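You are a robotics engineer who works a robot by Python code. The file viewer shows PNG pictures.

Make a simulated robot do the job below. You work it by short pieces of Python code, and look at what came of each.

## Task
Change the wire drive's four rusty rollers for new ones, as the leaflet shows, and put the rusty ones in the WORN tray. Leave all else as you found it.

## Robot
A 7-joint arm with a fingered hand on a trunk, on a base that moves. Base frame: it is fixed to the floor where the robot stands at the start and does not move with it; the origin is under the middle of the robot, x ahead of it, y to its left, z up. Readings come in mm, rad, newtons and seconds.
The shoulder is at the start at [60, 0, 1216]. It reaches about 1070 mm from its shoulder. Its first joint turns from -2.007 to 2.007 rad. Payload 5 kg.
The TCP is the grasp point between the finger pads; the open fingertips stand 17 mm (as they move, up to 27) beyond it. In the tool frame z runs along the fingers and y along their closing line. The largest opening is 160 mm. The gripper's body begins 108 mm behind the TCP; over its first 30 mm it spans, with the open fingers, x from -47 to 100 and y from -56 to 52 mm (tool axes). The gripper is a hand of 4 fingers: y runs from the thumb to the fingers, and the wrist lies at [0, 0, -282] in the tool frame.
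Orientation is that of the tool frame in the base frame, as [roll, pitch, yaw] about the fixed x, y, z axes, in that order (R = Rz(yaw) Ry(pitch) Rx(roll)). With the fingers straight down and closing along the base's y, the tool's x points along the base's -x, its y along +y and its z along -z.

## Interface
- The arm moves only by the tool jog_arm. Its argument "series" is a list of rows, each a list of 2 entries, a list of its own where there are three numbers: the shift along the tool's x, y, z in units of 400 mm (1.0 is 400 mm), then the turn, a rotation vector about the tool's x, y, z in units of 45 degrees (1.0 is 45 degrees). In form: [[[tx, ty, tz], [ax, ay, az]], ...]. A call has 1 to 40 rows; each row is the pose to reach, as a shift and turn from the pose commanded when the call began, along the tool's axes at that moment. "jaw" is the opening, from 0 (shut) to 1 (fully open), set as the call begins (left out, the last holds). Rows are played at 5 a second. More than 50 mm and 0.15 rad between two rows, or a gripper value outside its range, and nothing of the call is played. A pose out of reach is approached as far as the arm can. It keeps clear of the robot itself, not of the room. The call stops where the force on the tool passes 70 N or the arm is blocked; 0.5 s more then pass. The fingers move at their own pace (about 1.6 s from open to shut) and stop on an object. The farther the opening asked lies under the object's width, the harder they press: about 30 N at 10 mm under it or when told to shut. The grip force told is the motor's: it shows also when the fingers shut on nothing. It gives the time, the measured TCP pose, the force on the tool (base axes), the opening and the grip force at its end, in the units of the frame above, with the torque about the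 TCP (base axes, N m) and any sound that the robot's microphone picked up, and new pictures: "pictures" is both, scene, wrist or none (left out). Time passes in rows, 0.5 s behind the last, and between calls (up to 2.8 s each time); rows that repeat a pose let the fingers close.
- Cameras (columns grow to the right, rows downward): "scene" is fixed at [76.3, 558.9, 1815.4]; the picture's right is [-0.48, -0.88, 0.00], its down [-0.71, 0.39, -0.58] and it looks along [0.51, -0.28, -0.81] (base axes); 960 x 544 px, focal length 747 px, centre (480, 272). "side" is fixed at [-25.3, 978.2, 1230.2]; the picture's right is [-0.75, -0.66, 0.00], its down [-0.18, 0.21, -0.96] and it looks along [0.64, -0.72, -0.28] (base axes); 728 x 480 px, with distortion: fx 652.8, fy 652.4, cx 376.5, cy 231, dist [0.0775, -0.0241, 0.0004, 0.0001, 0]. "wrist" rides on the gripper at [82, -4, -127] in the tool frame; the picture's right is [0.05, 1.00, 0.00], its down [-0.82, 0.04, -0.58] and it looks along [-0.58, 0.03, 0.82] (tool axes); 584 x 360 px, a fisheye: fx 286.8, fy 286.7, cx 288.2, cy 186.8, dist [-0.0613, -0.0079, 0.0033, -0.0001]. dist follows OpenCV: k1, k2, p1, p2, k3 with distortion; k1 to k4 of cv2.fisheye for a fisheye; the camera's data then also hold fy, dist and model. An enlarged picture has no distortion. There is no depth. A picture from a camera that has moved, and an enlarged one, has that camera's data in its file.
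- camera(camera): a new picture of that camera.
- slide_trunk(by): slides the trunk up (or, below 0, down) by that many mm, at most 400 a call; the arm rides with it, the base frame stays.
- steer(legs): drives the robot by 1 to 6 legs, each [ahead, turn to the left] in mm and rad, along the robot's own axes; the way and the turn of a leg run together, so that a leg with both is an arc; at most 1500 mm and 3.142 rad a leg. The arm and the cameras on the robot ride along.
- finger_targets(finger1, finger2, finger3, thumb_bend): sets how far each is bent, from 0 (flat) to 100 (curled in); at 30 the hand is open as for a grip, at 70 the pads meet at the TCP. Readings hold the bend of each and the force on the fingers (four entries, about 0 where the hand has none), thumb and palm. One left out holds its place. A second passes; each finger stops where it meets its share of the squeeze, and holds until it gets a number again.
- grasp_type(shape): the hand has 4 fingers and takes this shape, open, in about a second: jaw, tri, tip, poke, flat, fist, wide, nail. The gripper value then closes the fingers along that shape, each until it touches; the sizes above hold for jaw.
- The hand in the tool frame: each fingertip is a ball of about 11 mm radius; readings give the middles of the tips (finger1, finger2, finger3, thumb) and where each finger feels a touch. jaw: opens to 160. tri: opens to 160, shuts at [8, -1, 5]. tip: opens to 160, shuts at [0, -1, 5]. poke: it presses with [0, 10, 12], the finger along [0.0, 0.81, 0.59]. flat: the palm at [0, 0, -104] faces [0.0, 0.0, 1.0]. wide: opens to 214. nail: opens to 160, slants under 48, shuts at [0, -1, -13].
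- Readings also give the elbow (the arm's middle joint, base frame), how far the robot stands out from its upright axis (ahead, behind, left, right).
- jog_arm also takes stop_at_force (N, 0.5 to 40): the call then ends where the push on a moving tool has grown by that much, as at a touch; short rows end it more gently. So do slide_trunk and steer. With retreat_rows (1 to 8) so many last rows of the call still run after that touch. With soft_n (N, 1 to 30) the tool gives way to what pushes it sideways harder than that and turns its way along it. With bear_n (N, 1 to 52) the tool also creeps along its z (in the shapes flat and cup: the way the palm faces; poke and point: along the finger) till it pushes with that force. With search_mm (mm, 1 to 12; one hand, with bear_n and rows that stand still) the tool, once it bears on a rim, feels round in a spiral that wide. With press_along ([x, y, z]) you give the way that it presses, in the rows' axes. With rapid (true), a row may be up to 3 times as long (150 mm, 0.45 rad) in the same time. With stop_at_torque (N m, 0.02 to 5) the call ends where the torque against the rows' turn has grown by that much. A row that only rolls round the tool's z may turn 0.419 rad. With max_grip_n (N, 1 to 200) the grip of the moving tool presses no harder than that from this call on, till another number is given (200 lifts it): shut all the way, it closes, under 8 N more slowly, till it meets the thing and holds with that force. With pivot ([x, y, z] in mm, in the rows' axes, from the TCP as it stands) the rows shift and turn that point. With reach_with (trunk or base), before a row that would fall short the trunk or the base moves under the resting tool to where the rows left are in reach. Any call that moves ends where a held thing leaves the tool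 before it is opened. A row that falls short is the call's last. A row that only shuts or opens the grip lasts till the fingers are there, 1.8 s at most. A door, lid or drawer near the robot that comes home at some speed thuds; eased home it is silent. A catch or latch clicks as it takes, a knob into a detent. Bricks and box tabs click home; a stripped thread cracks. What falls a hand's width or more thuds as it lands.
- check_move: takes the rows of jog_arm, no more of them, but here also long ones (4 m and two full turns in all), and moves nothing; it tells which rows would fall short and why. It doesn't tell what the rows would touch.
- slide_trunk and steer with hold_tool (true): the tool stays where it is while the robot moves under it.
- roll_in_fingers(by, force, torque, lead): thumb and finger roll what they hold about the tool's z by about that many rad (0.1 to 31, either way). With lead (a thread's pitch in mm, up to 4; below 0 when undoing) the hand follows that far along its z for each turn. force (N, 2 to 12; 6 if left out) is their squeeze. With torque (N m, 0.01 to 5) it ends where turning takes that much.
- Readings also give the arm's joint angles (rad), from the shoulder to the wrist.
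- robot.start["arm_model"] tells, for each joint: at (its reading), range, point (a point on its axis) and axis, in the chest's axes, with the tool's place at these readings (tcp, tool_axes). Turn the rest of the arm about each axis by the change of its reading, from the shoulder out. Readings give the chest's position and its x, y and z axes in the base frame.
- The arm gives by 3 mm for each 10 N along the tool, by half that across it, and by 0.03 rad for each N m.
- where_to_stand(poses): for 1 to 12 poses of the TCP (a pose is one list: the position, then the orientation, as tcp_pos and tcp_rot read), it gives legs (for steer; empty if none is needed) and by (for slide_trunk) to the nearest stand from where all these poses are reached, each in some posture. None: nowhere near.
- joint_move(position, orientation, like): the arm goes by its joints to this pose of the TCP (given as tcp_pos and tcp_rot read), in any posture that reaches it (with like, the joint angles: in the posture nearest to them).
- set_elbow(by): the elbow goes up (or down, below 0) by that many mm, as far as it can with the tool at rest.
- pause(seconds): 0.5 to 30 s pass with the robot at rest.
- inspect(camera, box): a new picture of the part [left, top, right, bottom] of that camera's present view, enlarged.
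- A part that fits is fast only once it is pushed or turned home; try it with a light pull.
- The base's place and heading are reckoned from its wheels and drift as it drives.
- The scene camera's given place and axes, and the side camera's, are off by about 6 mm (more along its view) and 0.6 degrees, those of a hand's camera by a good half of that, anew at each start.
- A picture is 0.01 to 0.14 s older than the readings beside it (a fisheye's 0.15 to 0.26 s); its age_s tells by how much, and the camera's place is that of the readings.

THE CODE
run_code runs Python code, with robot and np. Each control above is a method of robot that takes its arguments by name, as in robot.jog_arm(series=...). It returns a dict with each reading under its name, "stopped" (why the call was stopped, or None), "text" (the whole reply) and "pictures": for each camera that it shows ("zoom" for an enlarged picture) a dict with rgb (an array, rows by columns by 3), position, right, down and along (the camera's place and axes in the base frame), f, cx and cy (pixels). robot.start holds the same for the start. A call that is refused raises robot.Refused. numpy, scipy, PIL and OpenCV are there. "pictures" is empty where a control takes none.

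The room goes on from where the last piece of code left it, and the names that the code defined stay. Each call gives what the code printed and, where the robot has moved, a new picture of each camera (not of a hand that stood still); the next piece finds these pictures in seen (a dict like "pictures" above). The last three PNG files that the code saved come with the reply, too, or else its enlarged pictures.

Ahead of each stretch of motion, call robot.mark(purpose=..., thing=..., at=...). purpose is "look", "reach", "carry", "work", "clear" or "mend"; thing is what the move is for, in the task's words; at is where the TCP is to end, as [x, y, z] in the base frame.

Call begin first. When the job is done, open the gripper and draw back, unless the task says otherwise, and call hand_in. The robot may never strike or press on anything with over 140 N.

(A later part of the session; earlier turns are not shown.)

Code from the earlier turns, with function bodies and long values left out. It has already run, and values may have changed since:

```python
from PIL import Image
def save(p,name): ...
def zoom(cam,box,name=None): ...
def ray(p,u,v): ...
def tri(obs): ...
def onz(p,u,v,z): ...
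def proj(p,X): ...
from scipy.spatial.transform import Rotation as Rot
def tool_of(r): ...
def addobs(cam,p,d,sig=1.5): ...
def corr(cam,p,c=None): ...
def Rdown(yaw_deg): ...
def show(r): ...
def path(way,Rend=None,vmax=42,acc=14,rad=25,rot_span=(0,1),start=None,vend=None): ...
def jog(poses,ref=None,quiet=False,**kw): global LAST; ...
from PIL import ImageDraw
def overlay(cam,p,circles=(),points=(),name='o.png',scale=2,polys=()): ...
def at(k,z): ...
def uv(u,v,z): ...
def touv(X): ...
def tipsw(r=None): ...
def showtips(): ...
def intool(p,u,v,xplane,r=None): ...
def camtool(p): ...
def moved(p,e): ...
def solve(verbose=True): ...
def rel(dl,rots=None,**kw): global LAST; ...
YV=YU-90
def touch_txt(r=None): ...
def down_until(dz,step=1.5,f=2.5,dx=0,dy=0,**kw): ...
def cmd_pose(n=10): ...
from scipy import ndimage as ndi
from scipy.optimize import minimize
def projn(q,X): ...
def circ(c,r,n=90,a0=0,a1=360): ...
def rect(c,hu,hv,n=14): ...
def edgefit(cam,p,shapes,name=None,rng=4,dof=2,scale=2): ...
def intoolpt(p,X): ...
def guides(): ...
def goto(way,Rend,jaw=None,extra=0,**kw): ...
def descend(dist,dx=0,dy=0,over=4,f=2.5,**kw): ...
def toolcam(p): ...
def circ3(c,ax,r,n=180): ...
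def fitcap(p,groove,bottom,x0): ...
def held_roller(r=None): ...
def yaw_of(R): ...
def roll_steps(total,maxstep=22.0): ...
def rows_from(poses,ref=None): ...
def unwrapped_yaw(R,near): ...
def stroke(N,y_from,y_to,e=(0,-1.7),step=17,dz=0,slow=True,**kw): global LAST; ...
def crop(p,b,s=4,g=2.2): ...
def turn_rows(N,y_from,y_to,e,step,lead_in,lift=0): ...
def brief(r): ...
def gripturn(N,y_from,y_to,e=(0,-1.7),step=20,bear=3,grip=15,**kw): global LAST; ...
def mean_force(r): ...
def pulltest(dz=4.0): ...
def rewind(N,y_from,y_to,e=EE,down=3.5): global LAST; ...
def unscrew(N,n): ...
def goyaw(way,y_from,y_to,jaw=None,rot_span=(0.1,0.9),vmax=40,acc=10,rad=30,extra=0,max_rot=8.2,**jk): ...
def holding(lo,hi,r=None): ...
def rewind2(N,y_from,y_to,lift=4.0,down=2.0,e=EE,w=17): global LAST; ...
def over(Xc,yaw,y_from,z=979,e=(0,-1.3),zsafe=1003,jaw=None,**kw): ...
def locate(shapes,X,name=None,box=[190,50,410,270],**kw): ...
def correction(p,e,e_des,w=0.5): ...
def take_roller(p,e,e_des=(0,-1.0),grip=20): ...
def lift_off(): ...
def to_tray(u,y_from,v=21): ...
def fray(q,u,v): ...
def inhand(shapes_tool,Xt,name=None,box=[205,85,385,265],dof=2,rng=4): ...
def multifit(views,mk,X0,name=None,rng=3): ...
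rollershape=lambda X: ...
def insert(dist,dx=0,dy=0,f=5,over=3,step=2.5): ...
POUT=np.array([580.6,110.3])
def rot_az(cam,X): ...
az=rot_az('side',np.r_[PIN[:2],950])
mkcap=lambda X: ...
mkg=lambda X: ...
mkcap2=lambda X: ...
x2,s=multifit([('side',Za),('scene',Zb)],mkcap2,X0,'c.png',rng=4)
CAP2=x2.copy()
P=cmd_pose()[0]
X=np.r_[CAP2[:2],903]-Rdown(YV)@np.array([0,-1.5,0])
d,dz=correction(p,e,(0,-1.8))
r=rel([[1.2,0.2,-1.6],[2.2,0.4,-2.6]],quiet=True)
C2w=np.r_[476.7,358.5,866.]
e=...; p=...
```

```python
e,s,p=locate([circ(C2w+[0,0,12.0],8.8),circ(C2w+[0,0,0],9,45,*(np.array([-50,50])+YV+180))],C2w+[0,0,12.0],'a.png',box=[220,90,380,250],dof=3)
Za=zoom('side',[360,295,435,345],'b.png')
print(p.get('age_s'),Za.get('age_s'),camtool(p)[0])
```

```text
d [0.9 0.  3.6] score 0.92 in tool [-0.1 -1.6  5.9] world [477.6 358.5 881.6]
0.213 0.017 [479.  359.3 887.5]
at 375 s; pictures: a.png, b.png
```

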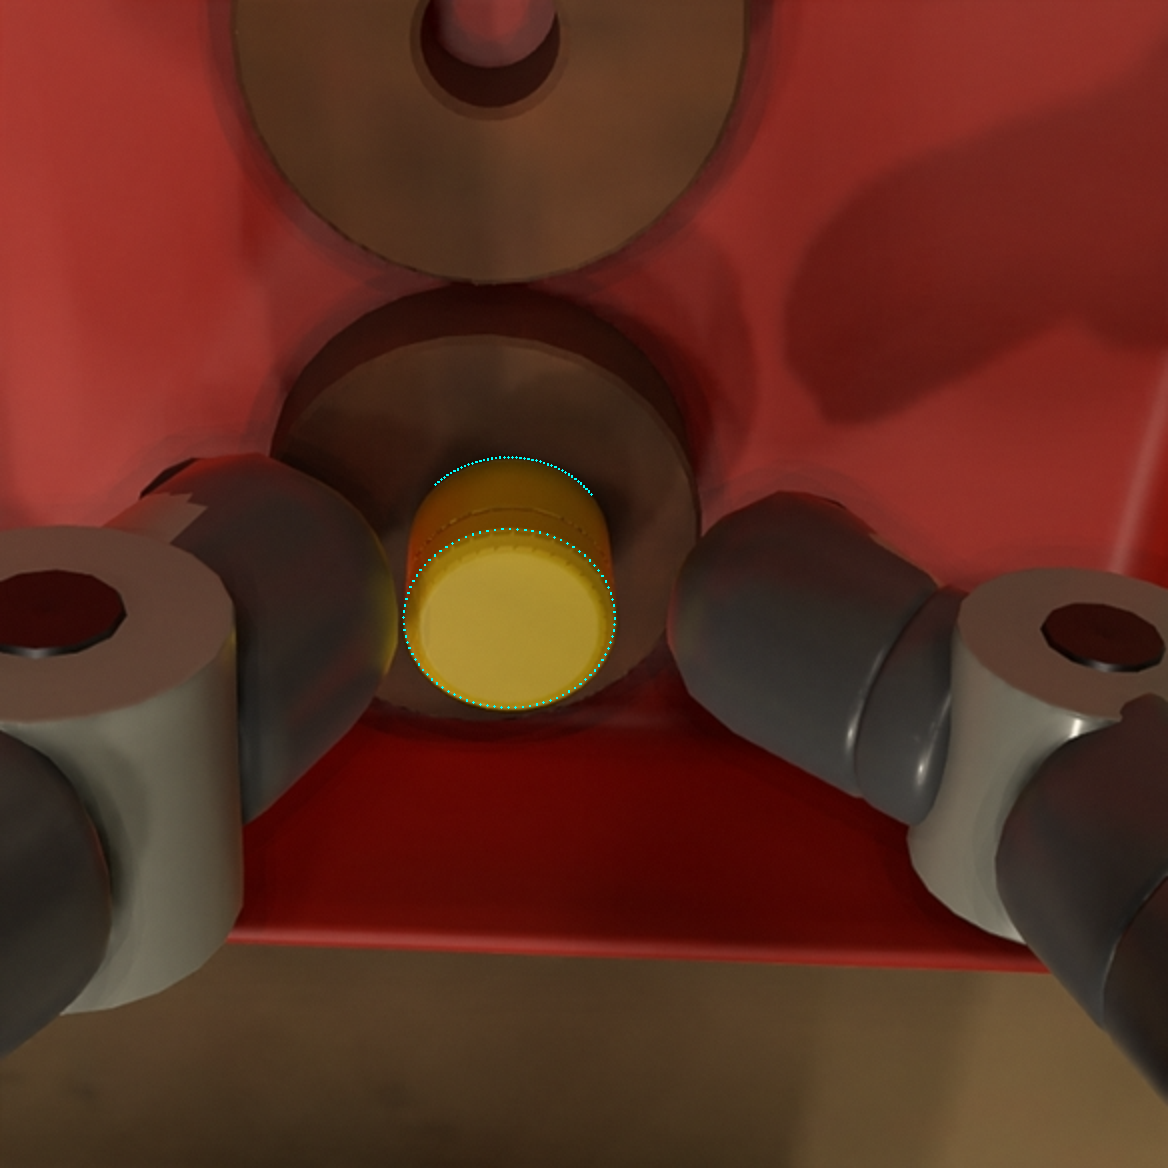

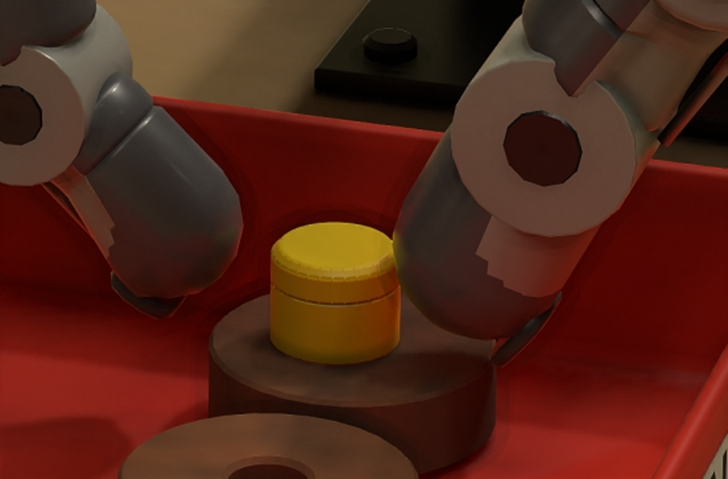

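```python
r=rel([[-0.7,-0.3,0.7],[-1.3,-0.6,1.3]],quiet=True);brief(r)
e,s,p=locate([circ(C2w+[0,0,12.0],8.8),circ(C2w+[0,0,0],9,45,*(np.array([-50,50])+YV+180))],C2w+[0,0,12.0],'a.png',box=[220,90,380,250],dof=3)
Za=zoom('side',[360,295,435,345],'b.png')
```

```text
t 375.9 [476.2 359.5 886.7] yaw -67 F [-0.3, 0.6, 0.7] Tz 0.0 w 22.1 tips [-0.1, 22.6, 6.3] [-0.1, -24.3, 3.5] [] [] None
  d [-0.5 -0.1  3.4] score 0.92 in tool [ 0.2 -1.1  5.5] world [476.2 358.4 881.4]
at 376 s; pictures: scene, wrist, side, a.png, b.png
```

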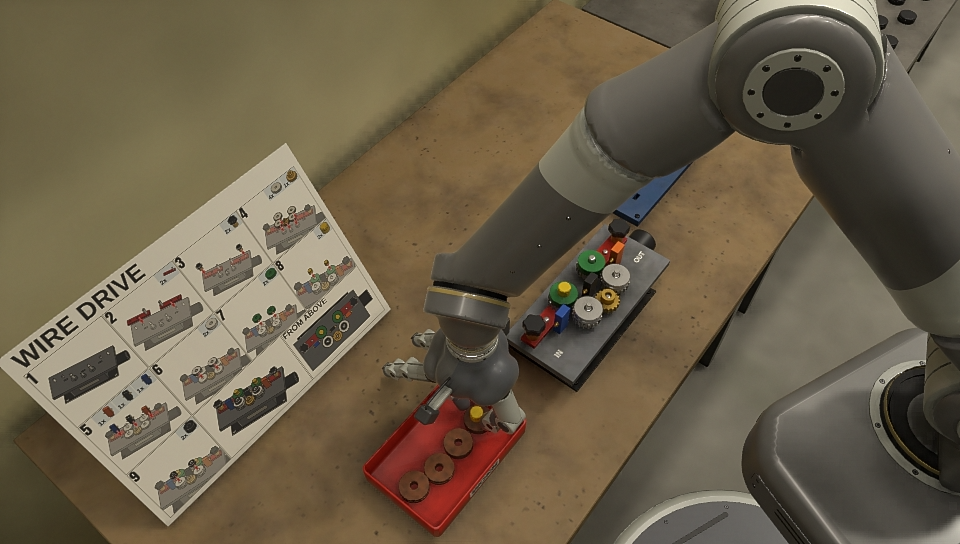

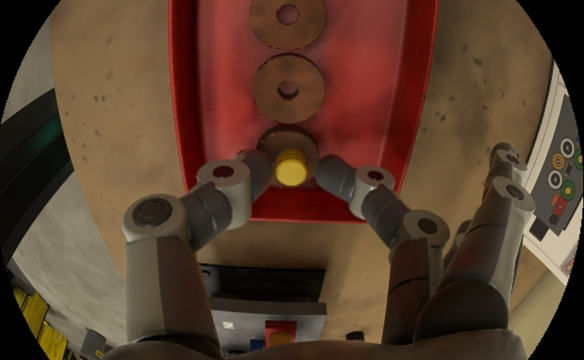

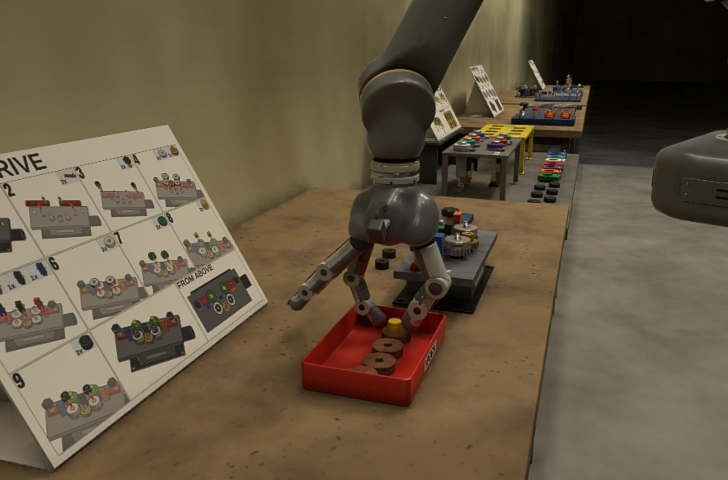

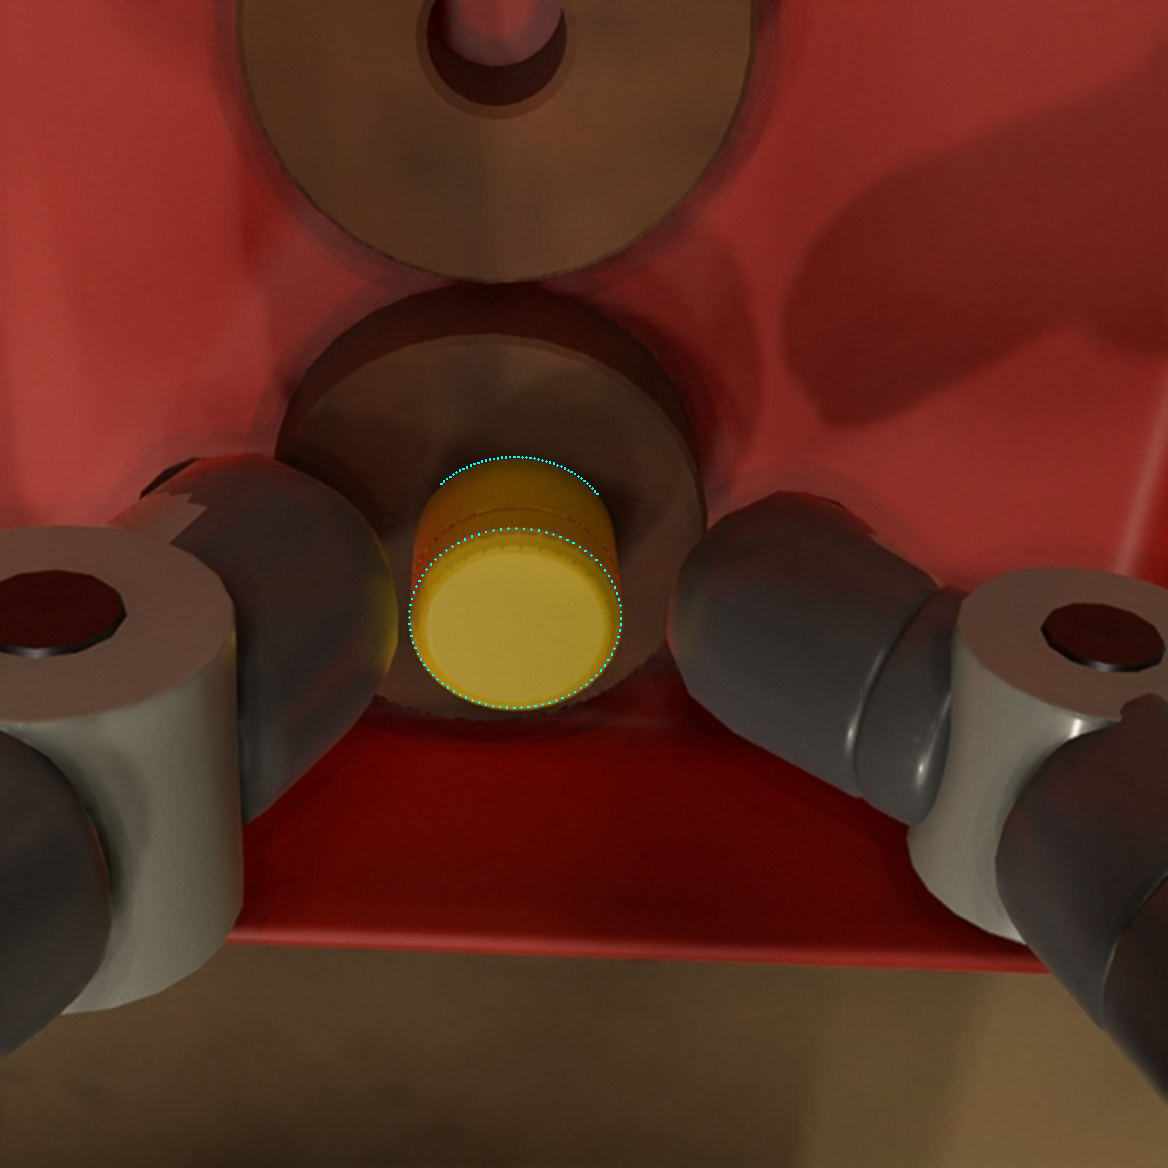

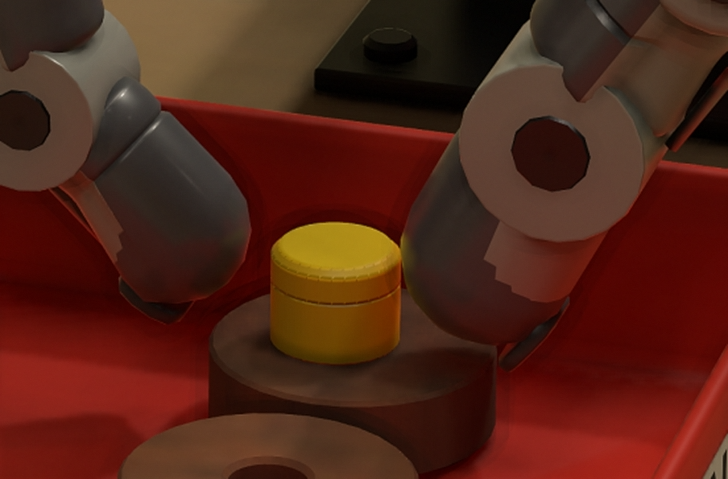

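```python
robot.mark(purpose='work',thing='second yellow cap: grip',at=[476.5,359,886.5])
r=rel([[0,0,0],[0,0,0]],jaw=0,max_grip_n=7,quiet=True);brief(r);print(r['finger forces'])
p=zoom('wrist',[220,90,380,250],'a.png');Za=zoom('side',[360,295,435,345],'b.png')
```

```text
t 377.4 [476.1 359.5 886.7] yaw -67 F [-0.6, 0.0, 0.3] Tz -0.02 w 14.3 tips [0.3, 16.8, 6.0] [-0.1, -20.4, 4.2] ['touch: [-, [-2.4, 7.9, 7.1], -, [-1.5, -10.0, 7.1]]'] [] None
[0.0, 4.5, 0.0, 0.0, 4.3, 0.0]
at 377 s; pictures: scene, wrist, side, a.png, b.png
```

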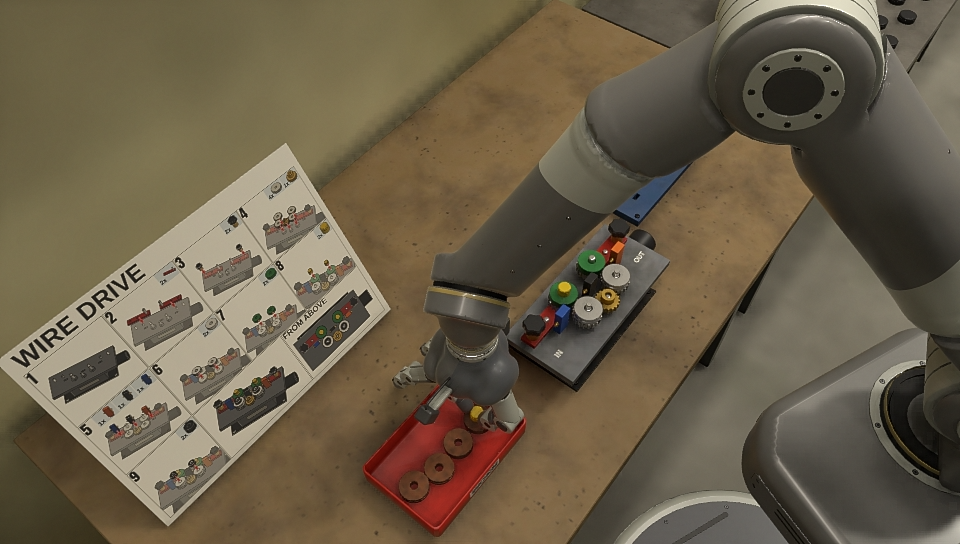

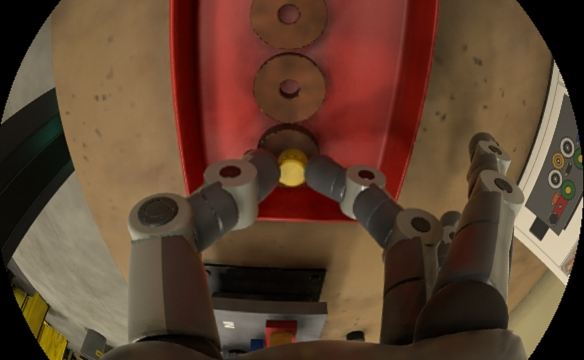

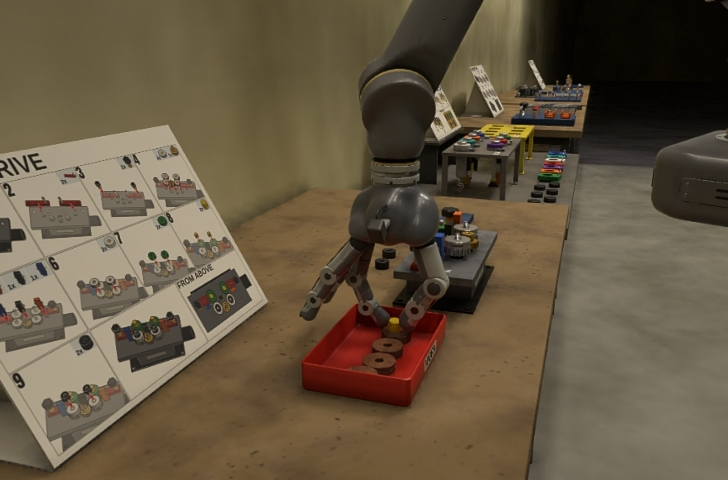

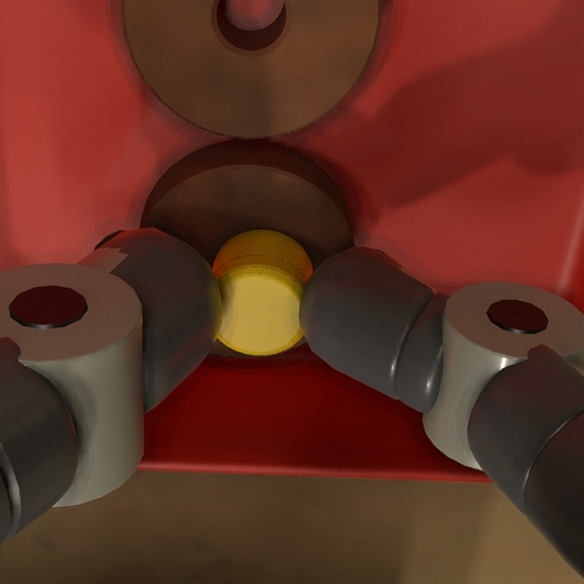

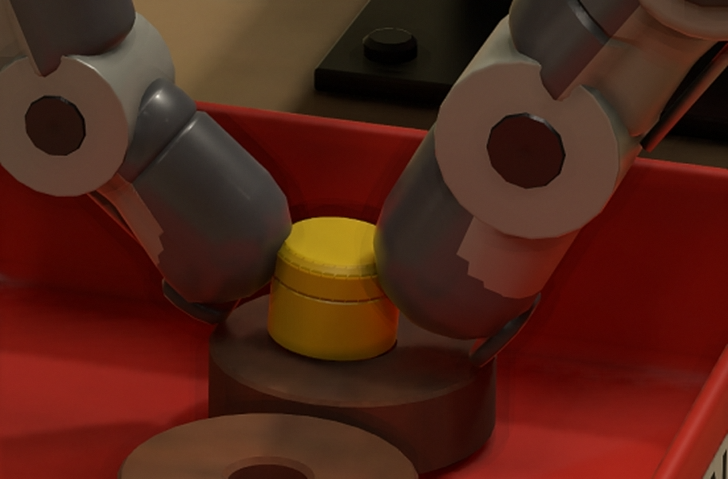

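```python
X=np.r_[POUT[:2],974]-Rdown(YV)@np.array([-1.5,-1.5,0])
robot.mark(purpose='carry',thing='second yellow cap to the OUT back pin',at=[float(a) for a in X])
r=rel([[0,0,-3],[0,0,-10],[0,0,-20]],quiet=True);brief(r);print(r['finger forces'])
t=r['fingertips'];assert 33<t[1][1]-t[3][1]<40 and r['finger forces'][1]>2 and abs(r['contact_force'][2])<1
P=cmd_pose()[0]
r=goyaw([[P[0],P[1],950],[P[0]+22,P[1]-50,1003],[X[0],X[1],1003],X],YV,YV,quiet=True,vmax=35,acc=8);brief(r)
Za=zoom('side',[410,198,480,244],'a.png');Zb=zoom('scene',[555,232,635,292],'b.png')
x,s=multifit([('side',Za),('scene',Zb)],mkcap,np.array([POUT[0],POUT[1],954]),'c.png');print(x,s)
```

```text
t 378.5 [477.8 357.6 906.6] yaw -67 F [0.2, -0.1, 0.1] Tz 0.0 w 12.5 tips [0.3, 16.8, 6.0] [-0.4, -19.3, 4.1] ['touch: [-, [-2.1, 7.0, 7.3], -, [-1.8, -9.7, 9.7]]'] [] None
[0.1, 5.6, 0.0, 0.1, 4.7, 0.0]
rows 15
  t 381.8 [582.4 111.8 974. ] yaw -67 F [0.5, -0.2, -0.5] Tz 0.02 w 12.4 tips [0.3, 16.8, 6.0] [-0.4, -19.3, 4.1] ['touch: [-, [-2.2, 7.9, 6.5], -, [-2.5, -10.5, 9.2]]'] [] None
[581.1 108.8 951.1] 0.6120115294565811
at 382 s; pictures: scene, wrist, side, a.png, b.png, c.png
```

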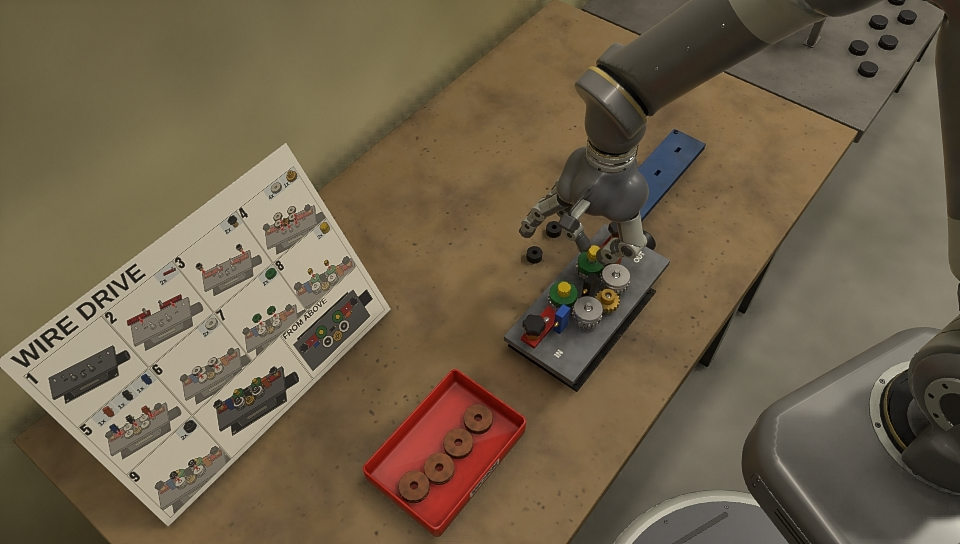

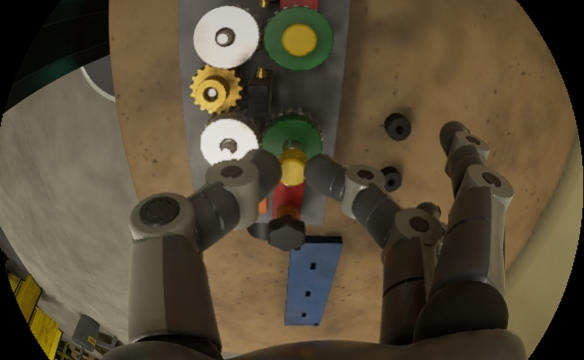

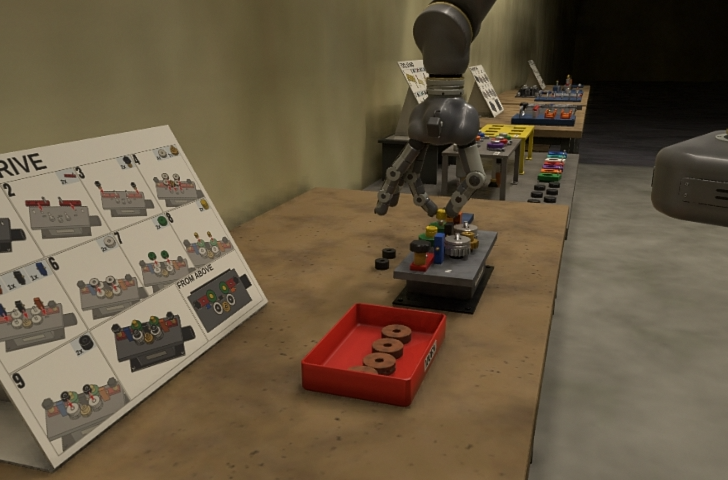

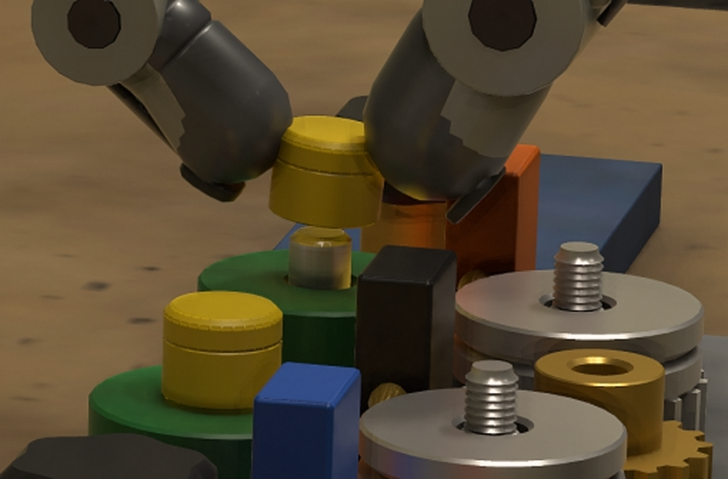

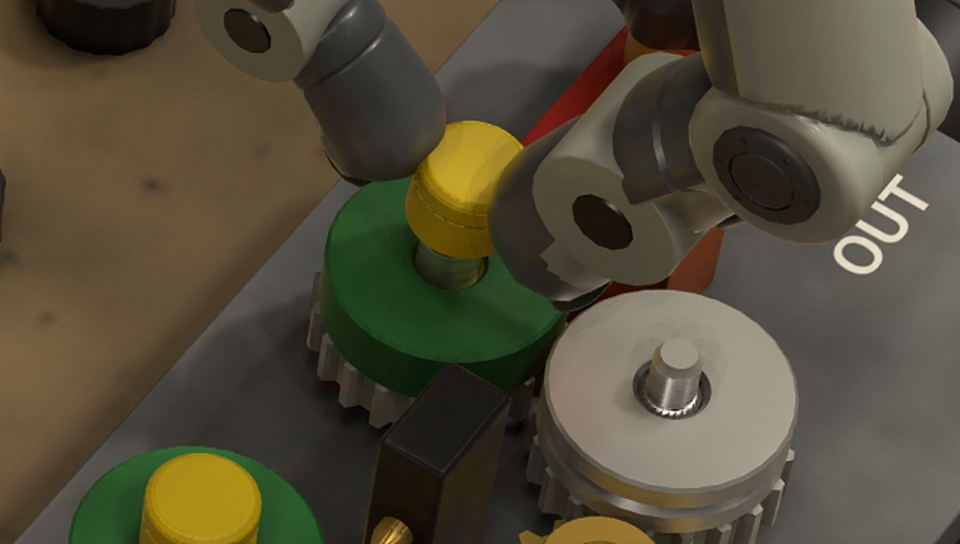

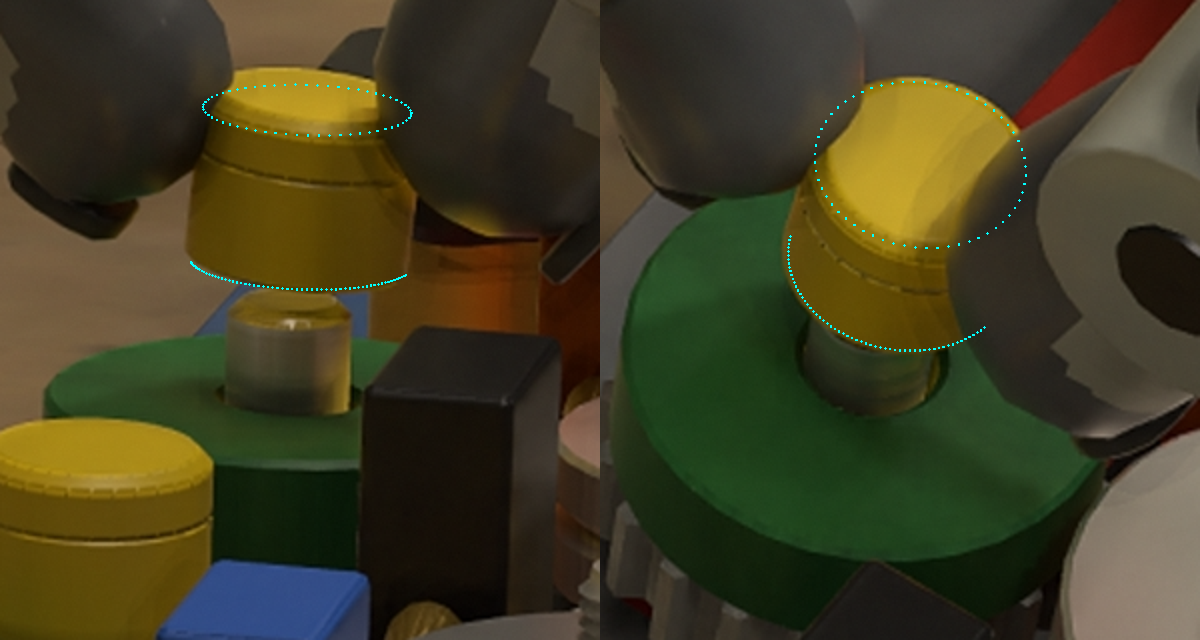

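```python
def tiltfit(views,mk,X0,name=None,sigs=(2.0,1.2),t0=(0,0)):
    data=[]
    sh=mk(np.zeros(3));X=np.concatenate([s[0] for s in sh]);N=np.concatenate([s[1] for s in sh])
    for cam,p in views:
        q=corr(cam,p);im=np.log(np.asarray(p['rgb']).astype(float)+12)
        n2=projn(q,X0+X+0.2*np.cross(N,[0,0,1.]))-projn(q,X0+X);n2=np.stack([n2[:,1],-n2[:,0]],1);n2/=np.linalg.norm(n2,axis=1)[:,None]
        G={s:([ndi.gaussian_filter(im[...,c],s,order=(0,1)) for c in range(3)],[ndi.gaussian_filter(im[...,c],s,order=(1,0)) for c in range(3)]) for s in sigs}
        data.append((q,n2,G))
    W=lambda y:Rot.from_rotvec(np.radians([y[3]*5,y[4]*5,0])).apply(X)+y[:3]
    def sc(y,s):
        t=0
        for q,n2,G in data:
            u=projn(q,W(y));co=[u[:,1],u[:,0]];gx,gy=G[s]
            g=sum((ndi.map_coordinates(gx[c],co,order=1)*n2[:,0]+ndi.map_coordinates(gy[c],co,order=1)*n2[:,1])**2 for c in range(3))
            t+=np.mean(np.tanh(np.sqrt(g)*s/0.15))
        return t/len(data)
    best=None
    for a in(-1,0,1):
        for b in(-1,0,1):
            y=np.r_[X0,a,b]
            for s in sigs:
                r=minimize(lambda y:-sc(y,s),y,method='Nelder-Mead',options=dict(initial_simplex=np.vstack([y,y+0.4*np.eye(5)]),xatol=.02,fatol=1e-5));y=r.x
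            if best is None or r.fun<best.fun: best=r
    y=best.x
    if name:
        ims=[]
        for (cam,p),(q,_,_) in zip(views,data):
            u0=projn(q,y[:3]).astype(int);I=Image.fromarray(np.asarray(p['rgb'])).crop((u0[0]-150,u0[1]-160,u0[0]+150,u0[1]+160)).resize((600,640),Image.BICUBIC);d=ImageDraw.Draw(I)
            for u,v in (projn(q,W(y))-u0+[150,160]+.5)*2-.5: d.ellipse([u-.8,v-.8,u+.8,v+.8],fill=(0,255,255))
            ims.append(np.asarray(I))
        Image.fromarray(np.hstack(ims)).save(name)
    return y[:3],y[3:]*5,-best.fun
mkc=lambda X:[circ(X,9,60,az-80,az+80),circ(X+[0,0,8.7],9,40,az-70,az+50),circ(X+[0,0,13.5],7.8,30,az+130,az+230)]
xi,ti,s=tiltfit([('side',Za),('scene',Zb)],mkc,x,'a.png');print(xi,ti,s)
g,s=multifit([('side',Za),('scene',Zb)],lambda X:[circ(X,20,90,az-130,az+10),circ(X+[0,0,1],5.2,30,az-80,az+80)],np.array([POUT[0],POUT[1],940]),'b.png');print(g,s)
c=cmd_pose();print(c[0],c[1].T@(np.r_[g[:2],xi[2]]-xi), c[1].T@np.r_[ti,0])
```

```text
[581.8 109.2 951.4] [ 2.  -5.3] 0.8214056006317867
[580.5 110.7 939.8] 0.6859725614902229
[581.5 112.5 973.8] [ 1.8 -0.7  0. ] [-5.6 -0.2 -0. ]
at 382 s; pictures: scene, wrist, side, a.png, b.png
```

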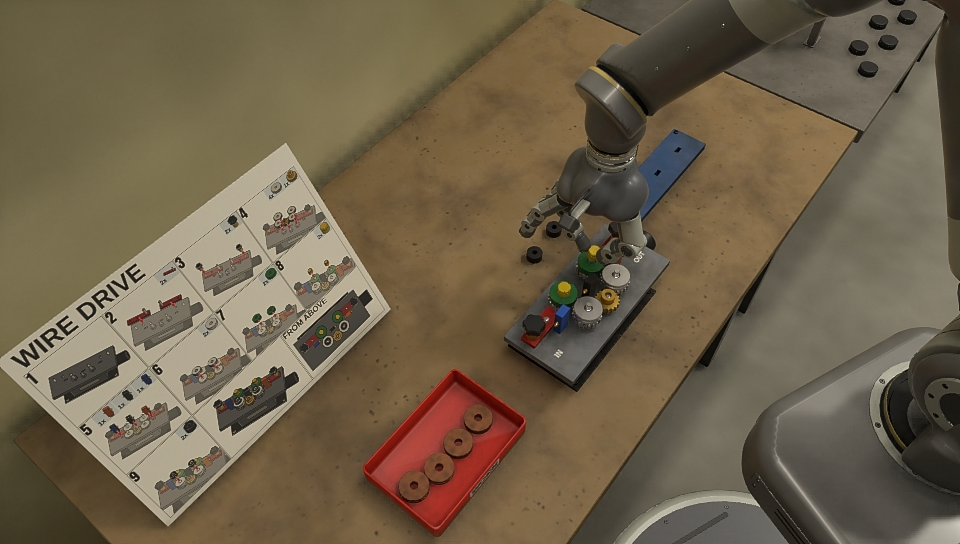

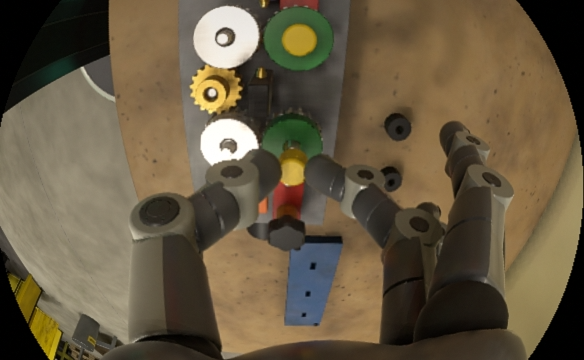

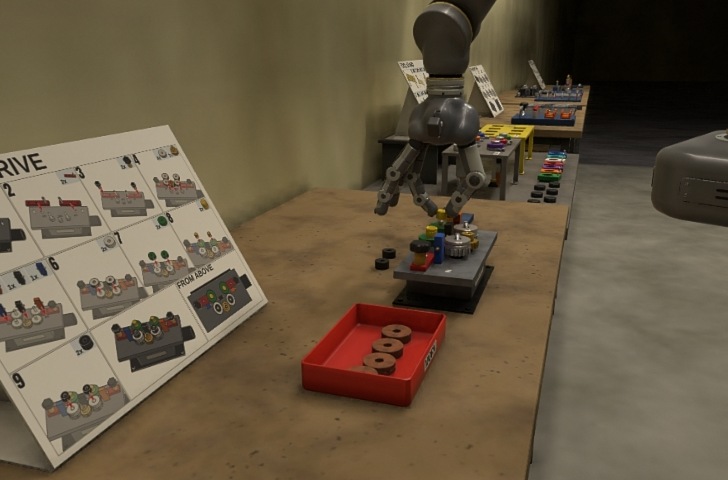

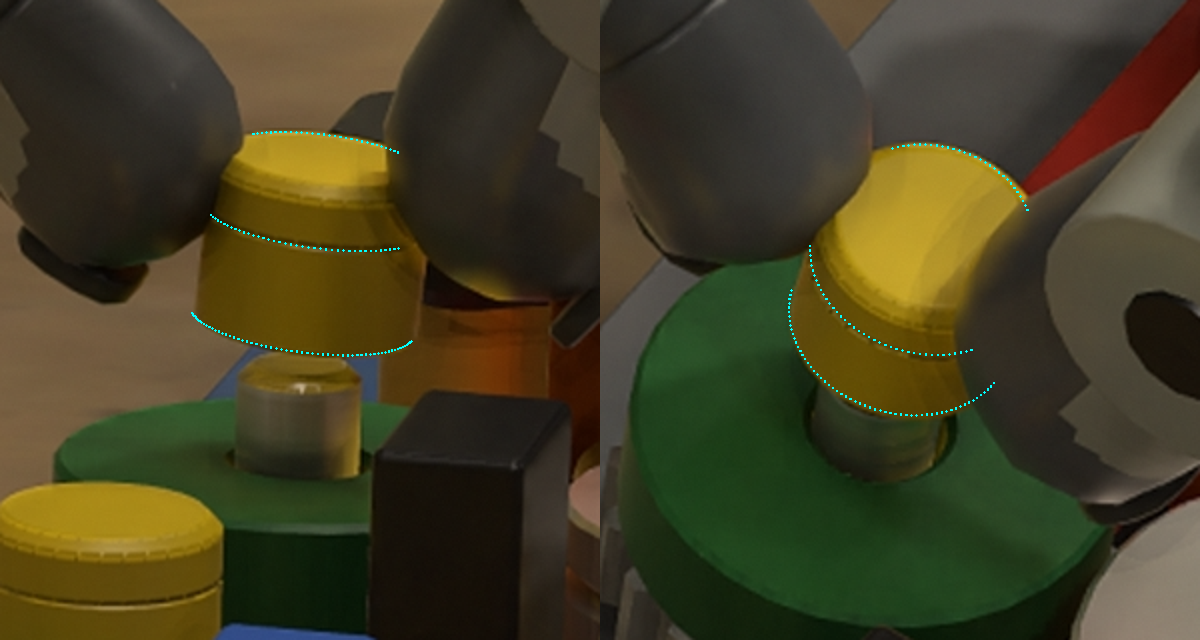

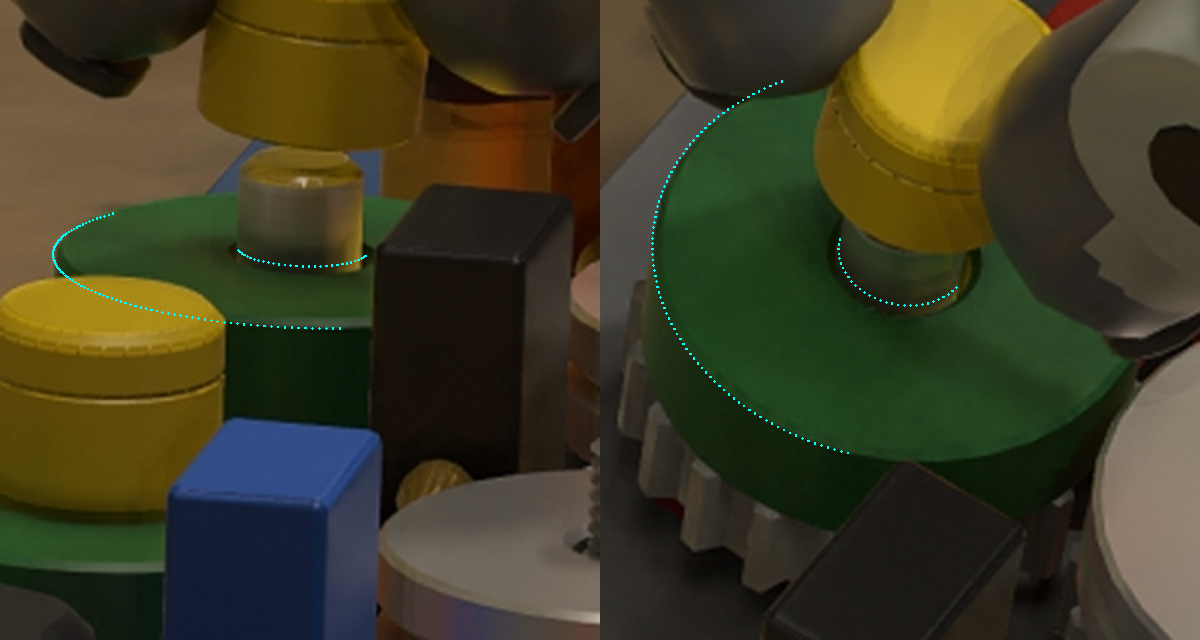

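```python
robot.mark(purpose='carry',thing='second yellow cap onto the OUT back pin',at=[579,113.5,963])
dl=[[0.8,-0.3,0],[1.5,-0.5,0.3],[1.7,-0.6,1.0]]+[[1.7,-0.6,z] for z in (2.2,3.5,5,6.5,8,9.5,11,12.5)]
ro=[[1.5,0,0],[3.2,0,0],[4.5,0,0]]+[[4.5,0,0]]*8
r=rel(dl,ro,pivot=[-3.1,-1.0,22.4],stop_at_force=4,quiet=True);brief(r)
Za=zoom('side',[410,198,480,244],'a.png');Zb=zoom('scene',[555,232,635,292],'b.png')
```

```text
t 384.3 [581.9 114.1 962.1] yaw -67 F [0.5, -1.6, 3.0] Tz 0.02 w 12.4 tips [0.3, 16.8, 6.0] [-0.4, -19.3, 4.1] ['touch: [-, [-2.2, 7.3, 6.9], -, [-2.3, -10.0, 7.7]]'] ['heard: snap'] None
at 384 s; pictures: scene, wrist, side, a.png, b.png
```

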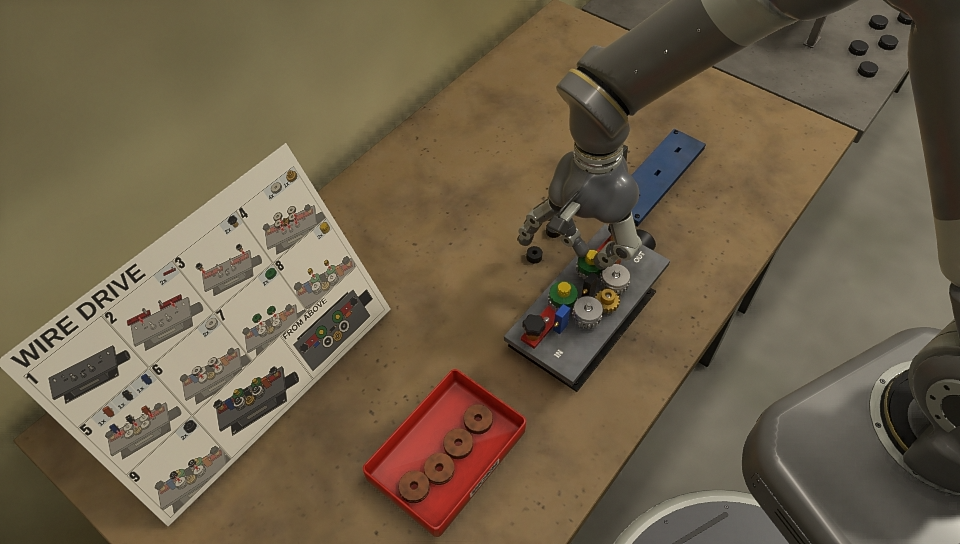

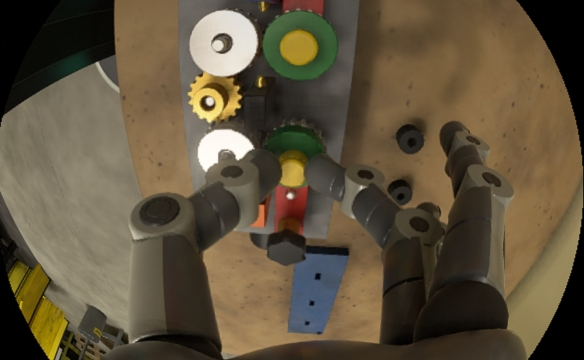

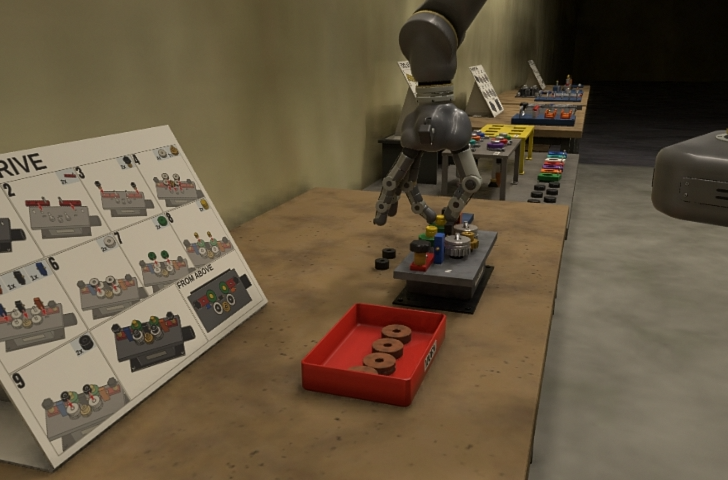

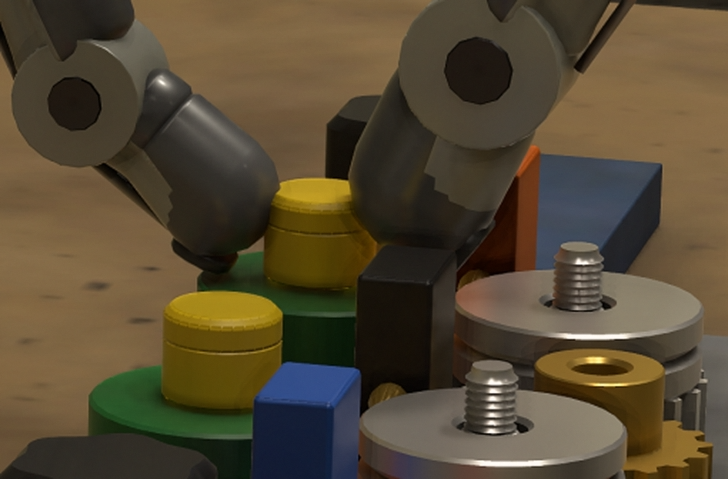

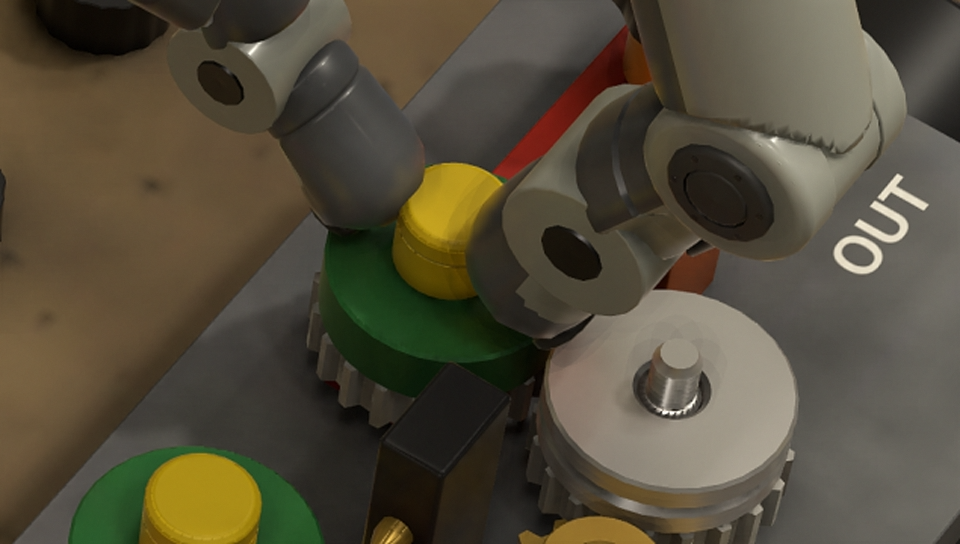

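```python
robot.mark(purpose='work',thing='yellow cap on the OUT pin: light pull',at=[581.9,114.1,964])
Fz=pulltest(2.6)
Za=zoom('side',[362,240,410,275],'a.png');Zb=zoom('scene',[505,210,595,275],'b.png')
Zc=zoom('side',[410,198,480,244],'c.png')
```

```text
t 384.9 [581.7 114.2 962.6] yaw -67 F [1.5, -0.8, 1.2] Tz 0.01 w 12.3 tips [0.3, 16.8, 6.0] [-0.4, -19.3, 4.1] ['touch: [-, [-1.6, 8.2, 6.7], -, [-2.2, -9.8, 9.3]]'] [] None
  pull [ 1.5 -0.8  1.2]
at 385 s; pictures: scene, wrist, side, a.png, b.png, c.png
```

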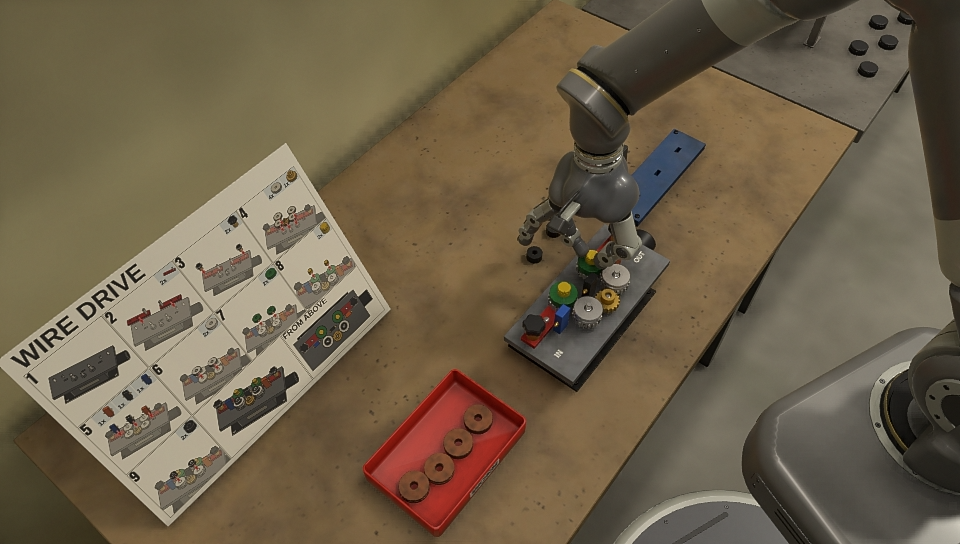

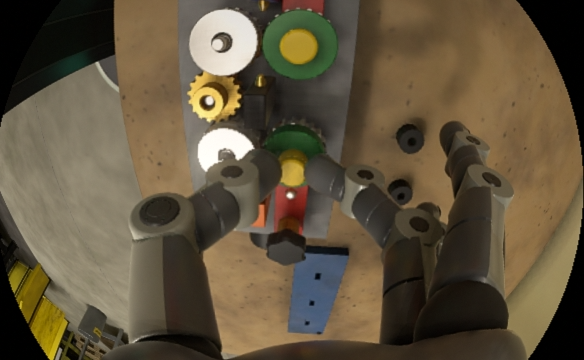

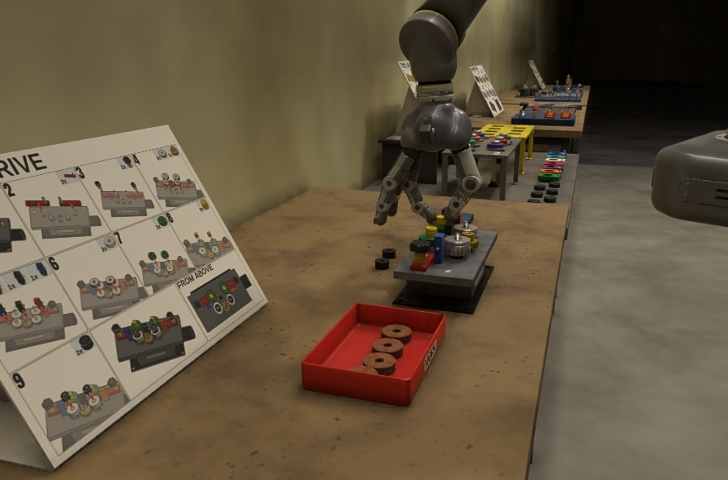

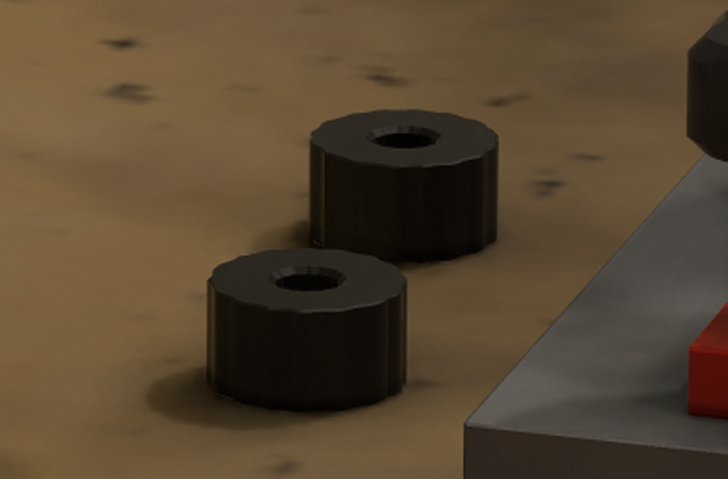

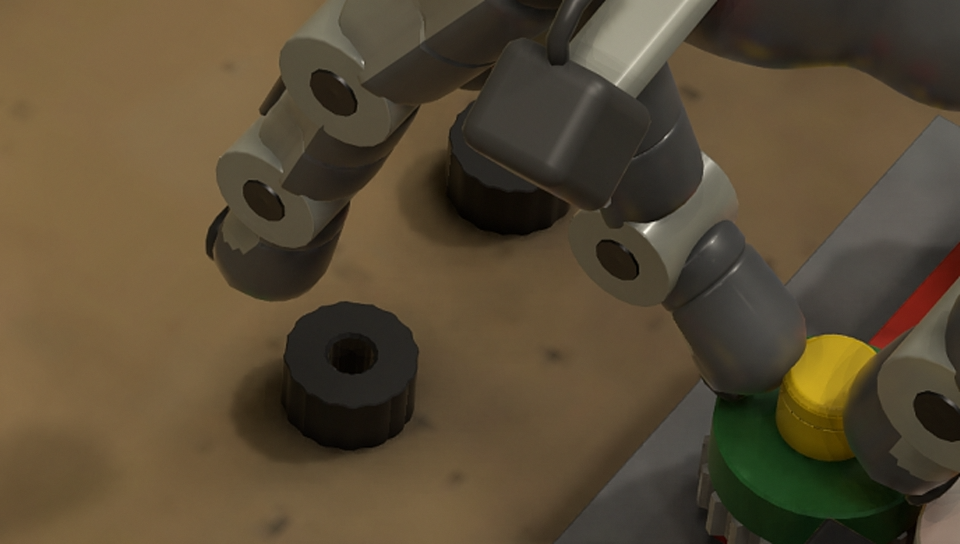

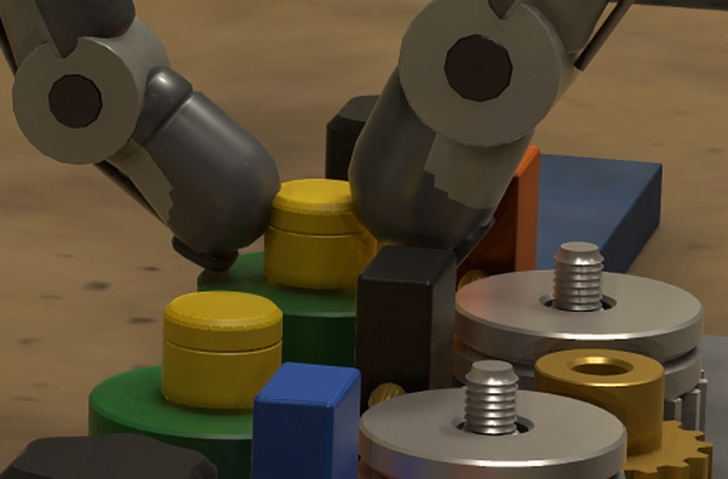

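```python
mkn=lambda X:[circ(X,12.8,90),circ(X-[0,0,14],12.8,40,az-70,az+70)]
NT1,s=multifit([('side',Za),('scene',Zb)],mkn,np.array([688,141,863.]),'a.png',rng=4);print(NT1,s,touv(NT1))
NT2,s=multifit([('side',Za),('scene',Zb)],mkn,np.array([716,88,863.]),'b.png',rng=4);print(NT2,s,touv(NT2))
Fz=pulltest(2.0)
Zc=zoom('side',[410,198,480,244],'c.png')
```

```text
[683.2 141.1 862.1] 0.8863523121960797 [ 48.4 127.1 862.1]
[713.4  85.7 862. ] 0.7493148663246592 [111.2 133.  862. ]
  t 386.0 [582.  114.  965.9] yaw -67 F [0.1, 0.1, -0.6] Tz -0.01 w 12.2 tips [0.3, 16.8, 6.0] [0.1, -17.6, 3.5] ['touch: [-, [-1.9, 8.3, 8.9], -, [-1.1, -8.9, 10.4]]'] [] None
  pull [ 0.1  0.1 -0.6]
at 386 s; pictures: scene, wrist, side, a.png, b.png, c.png
```

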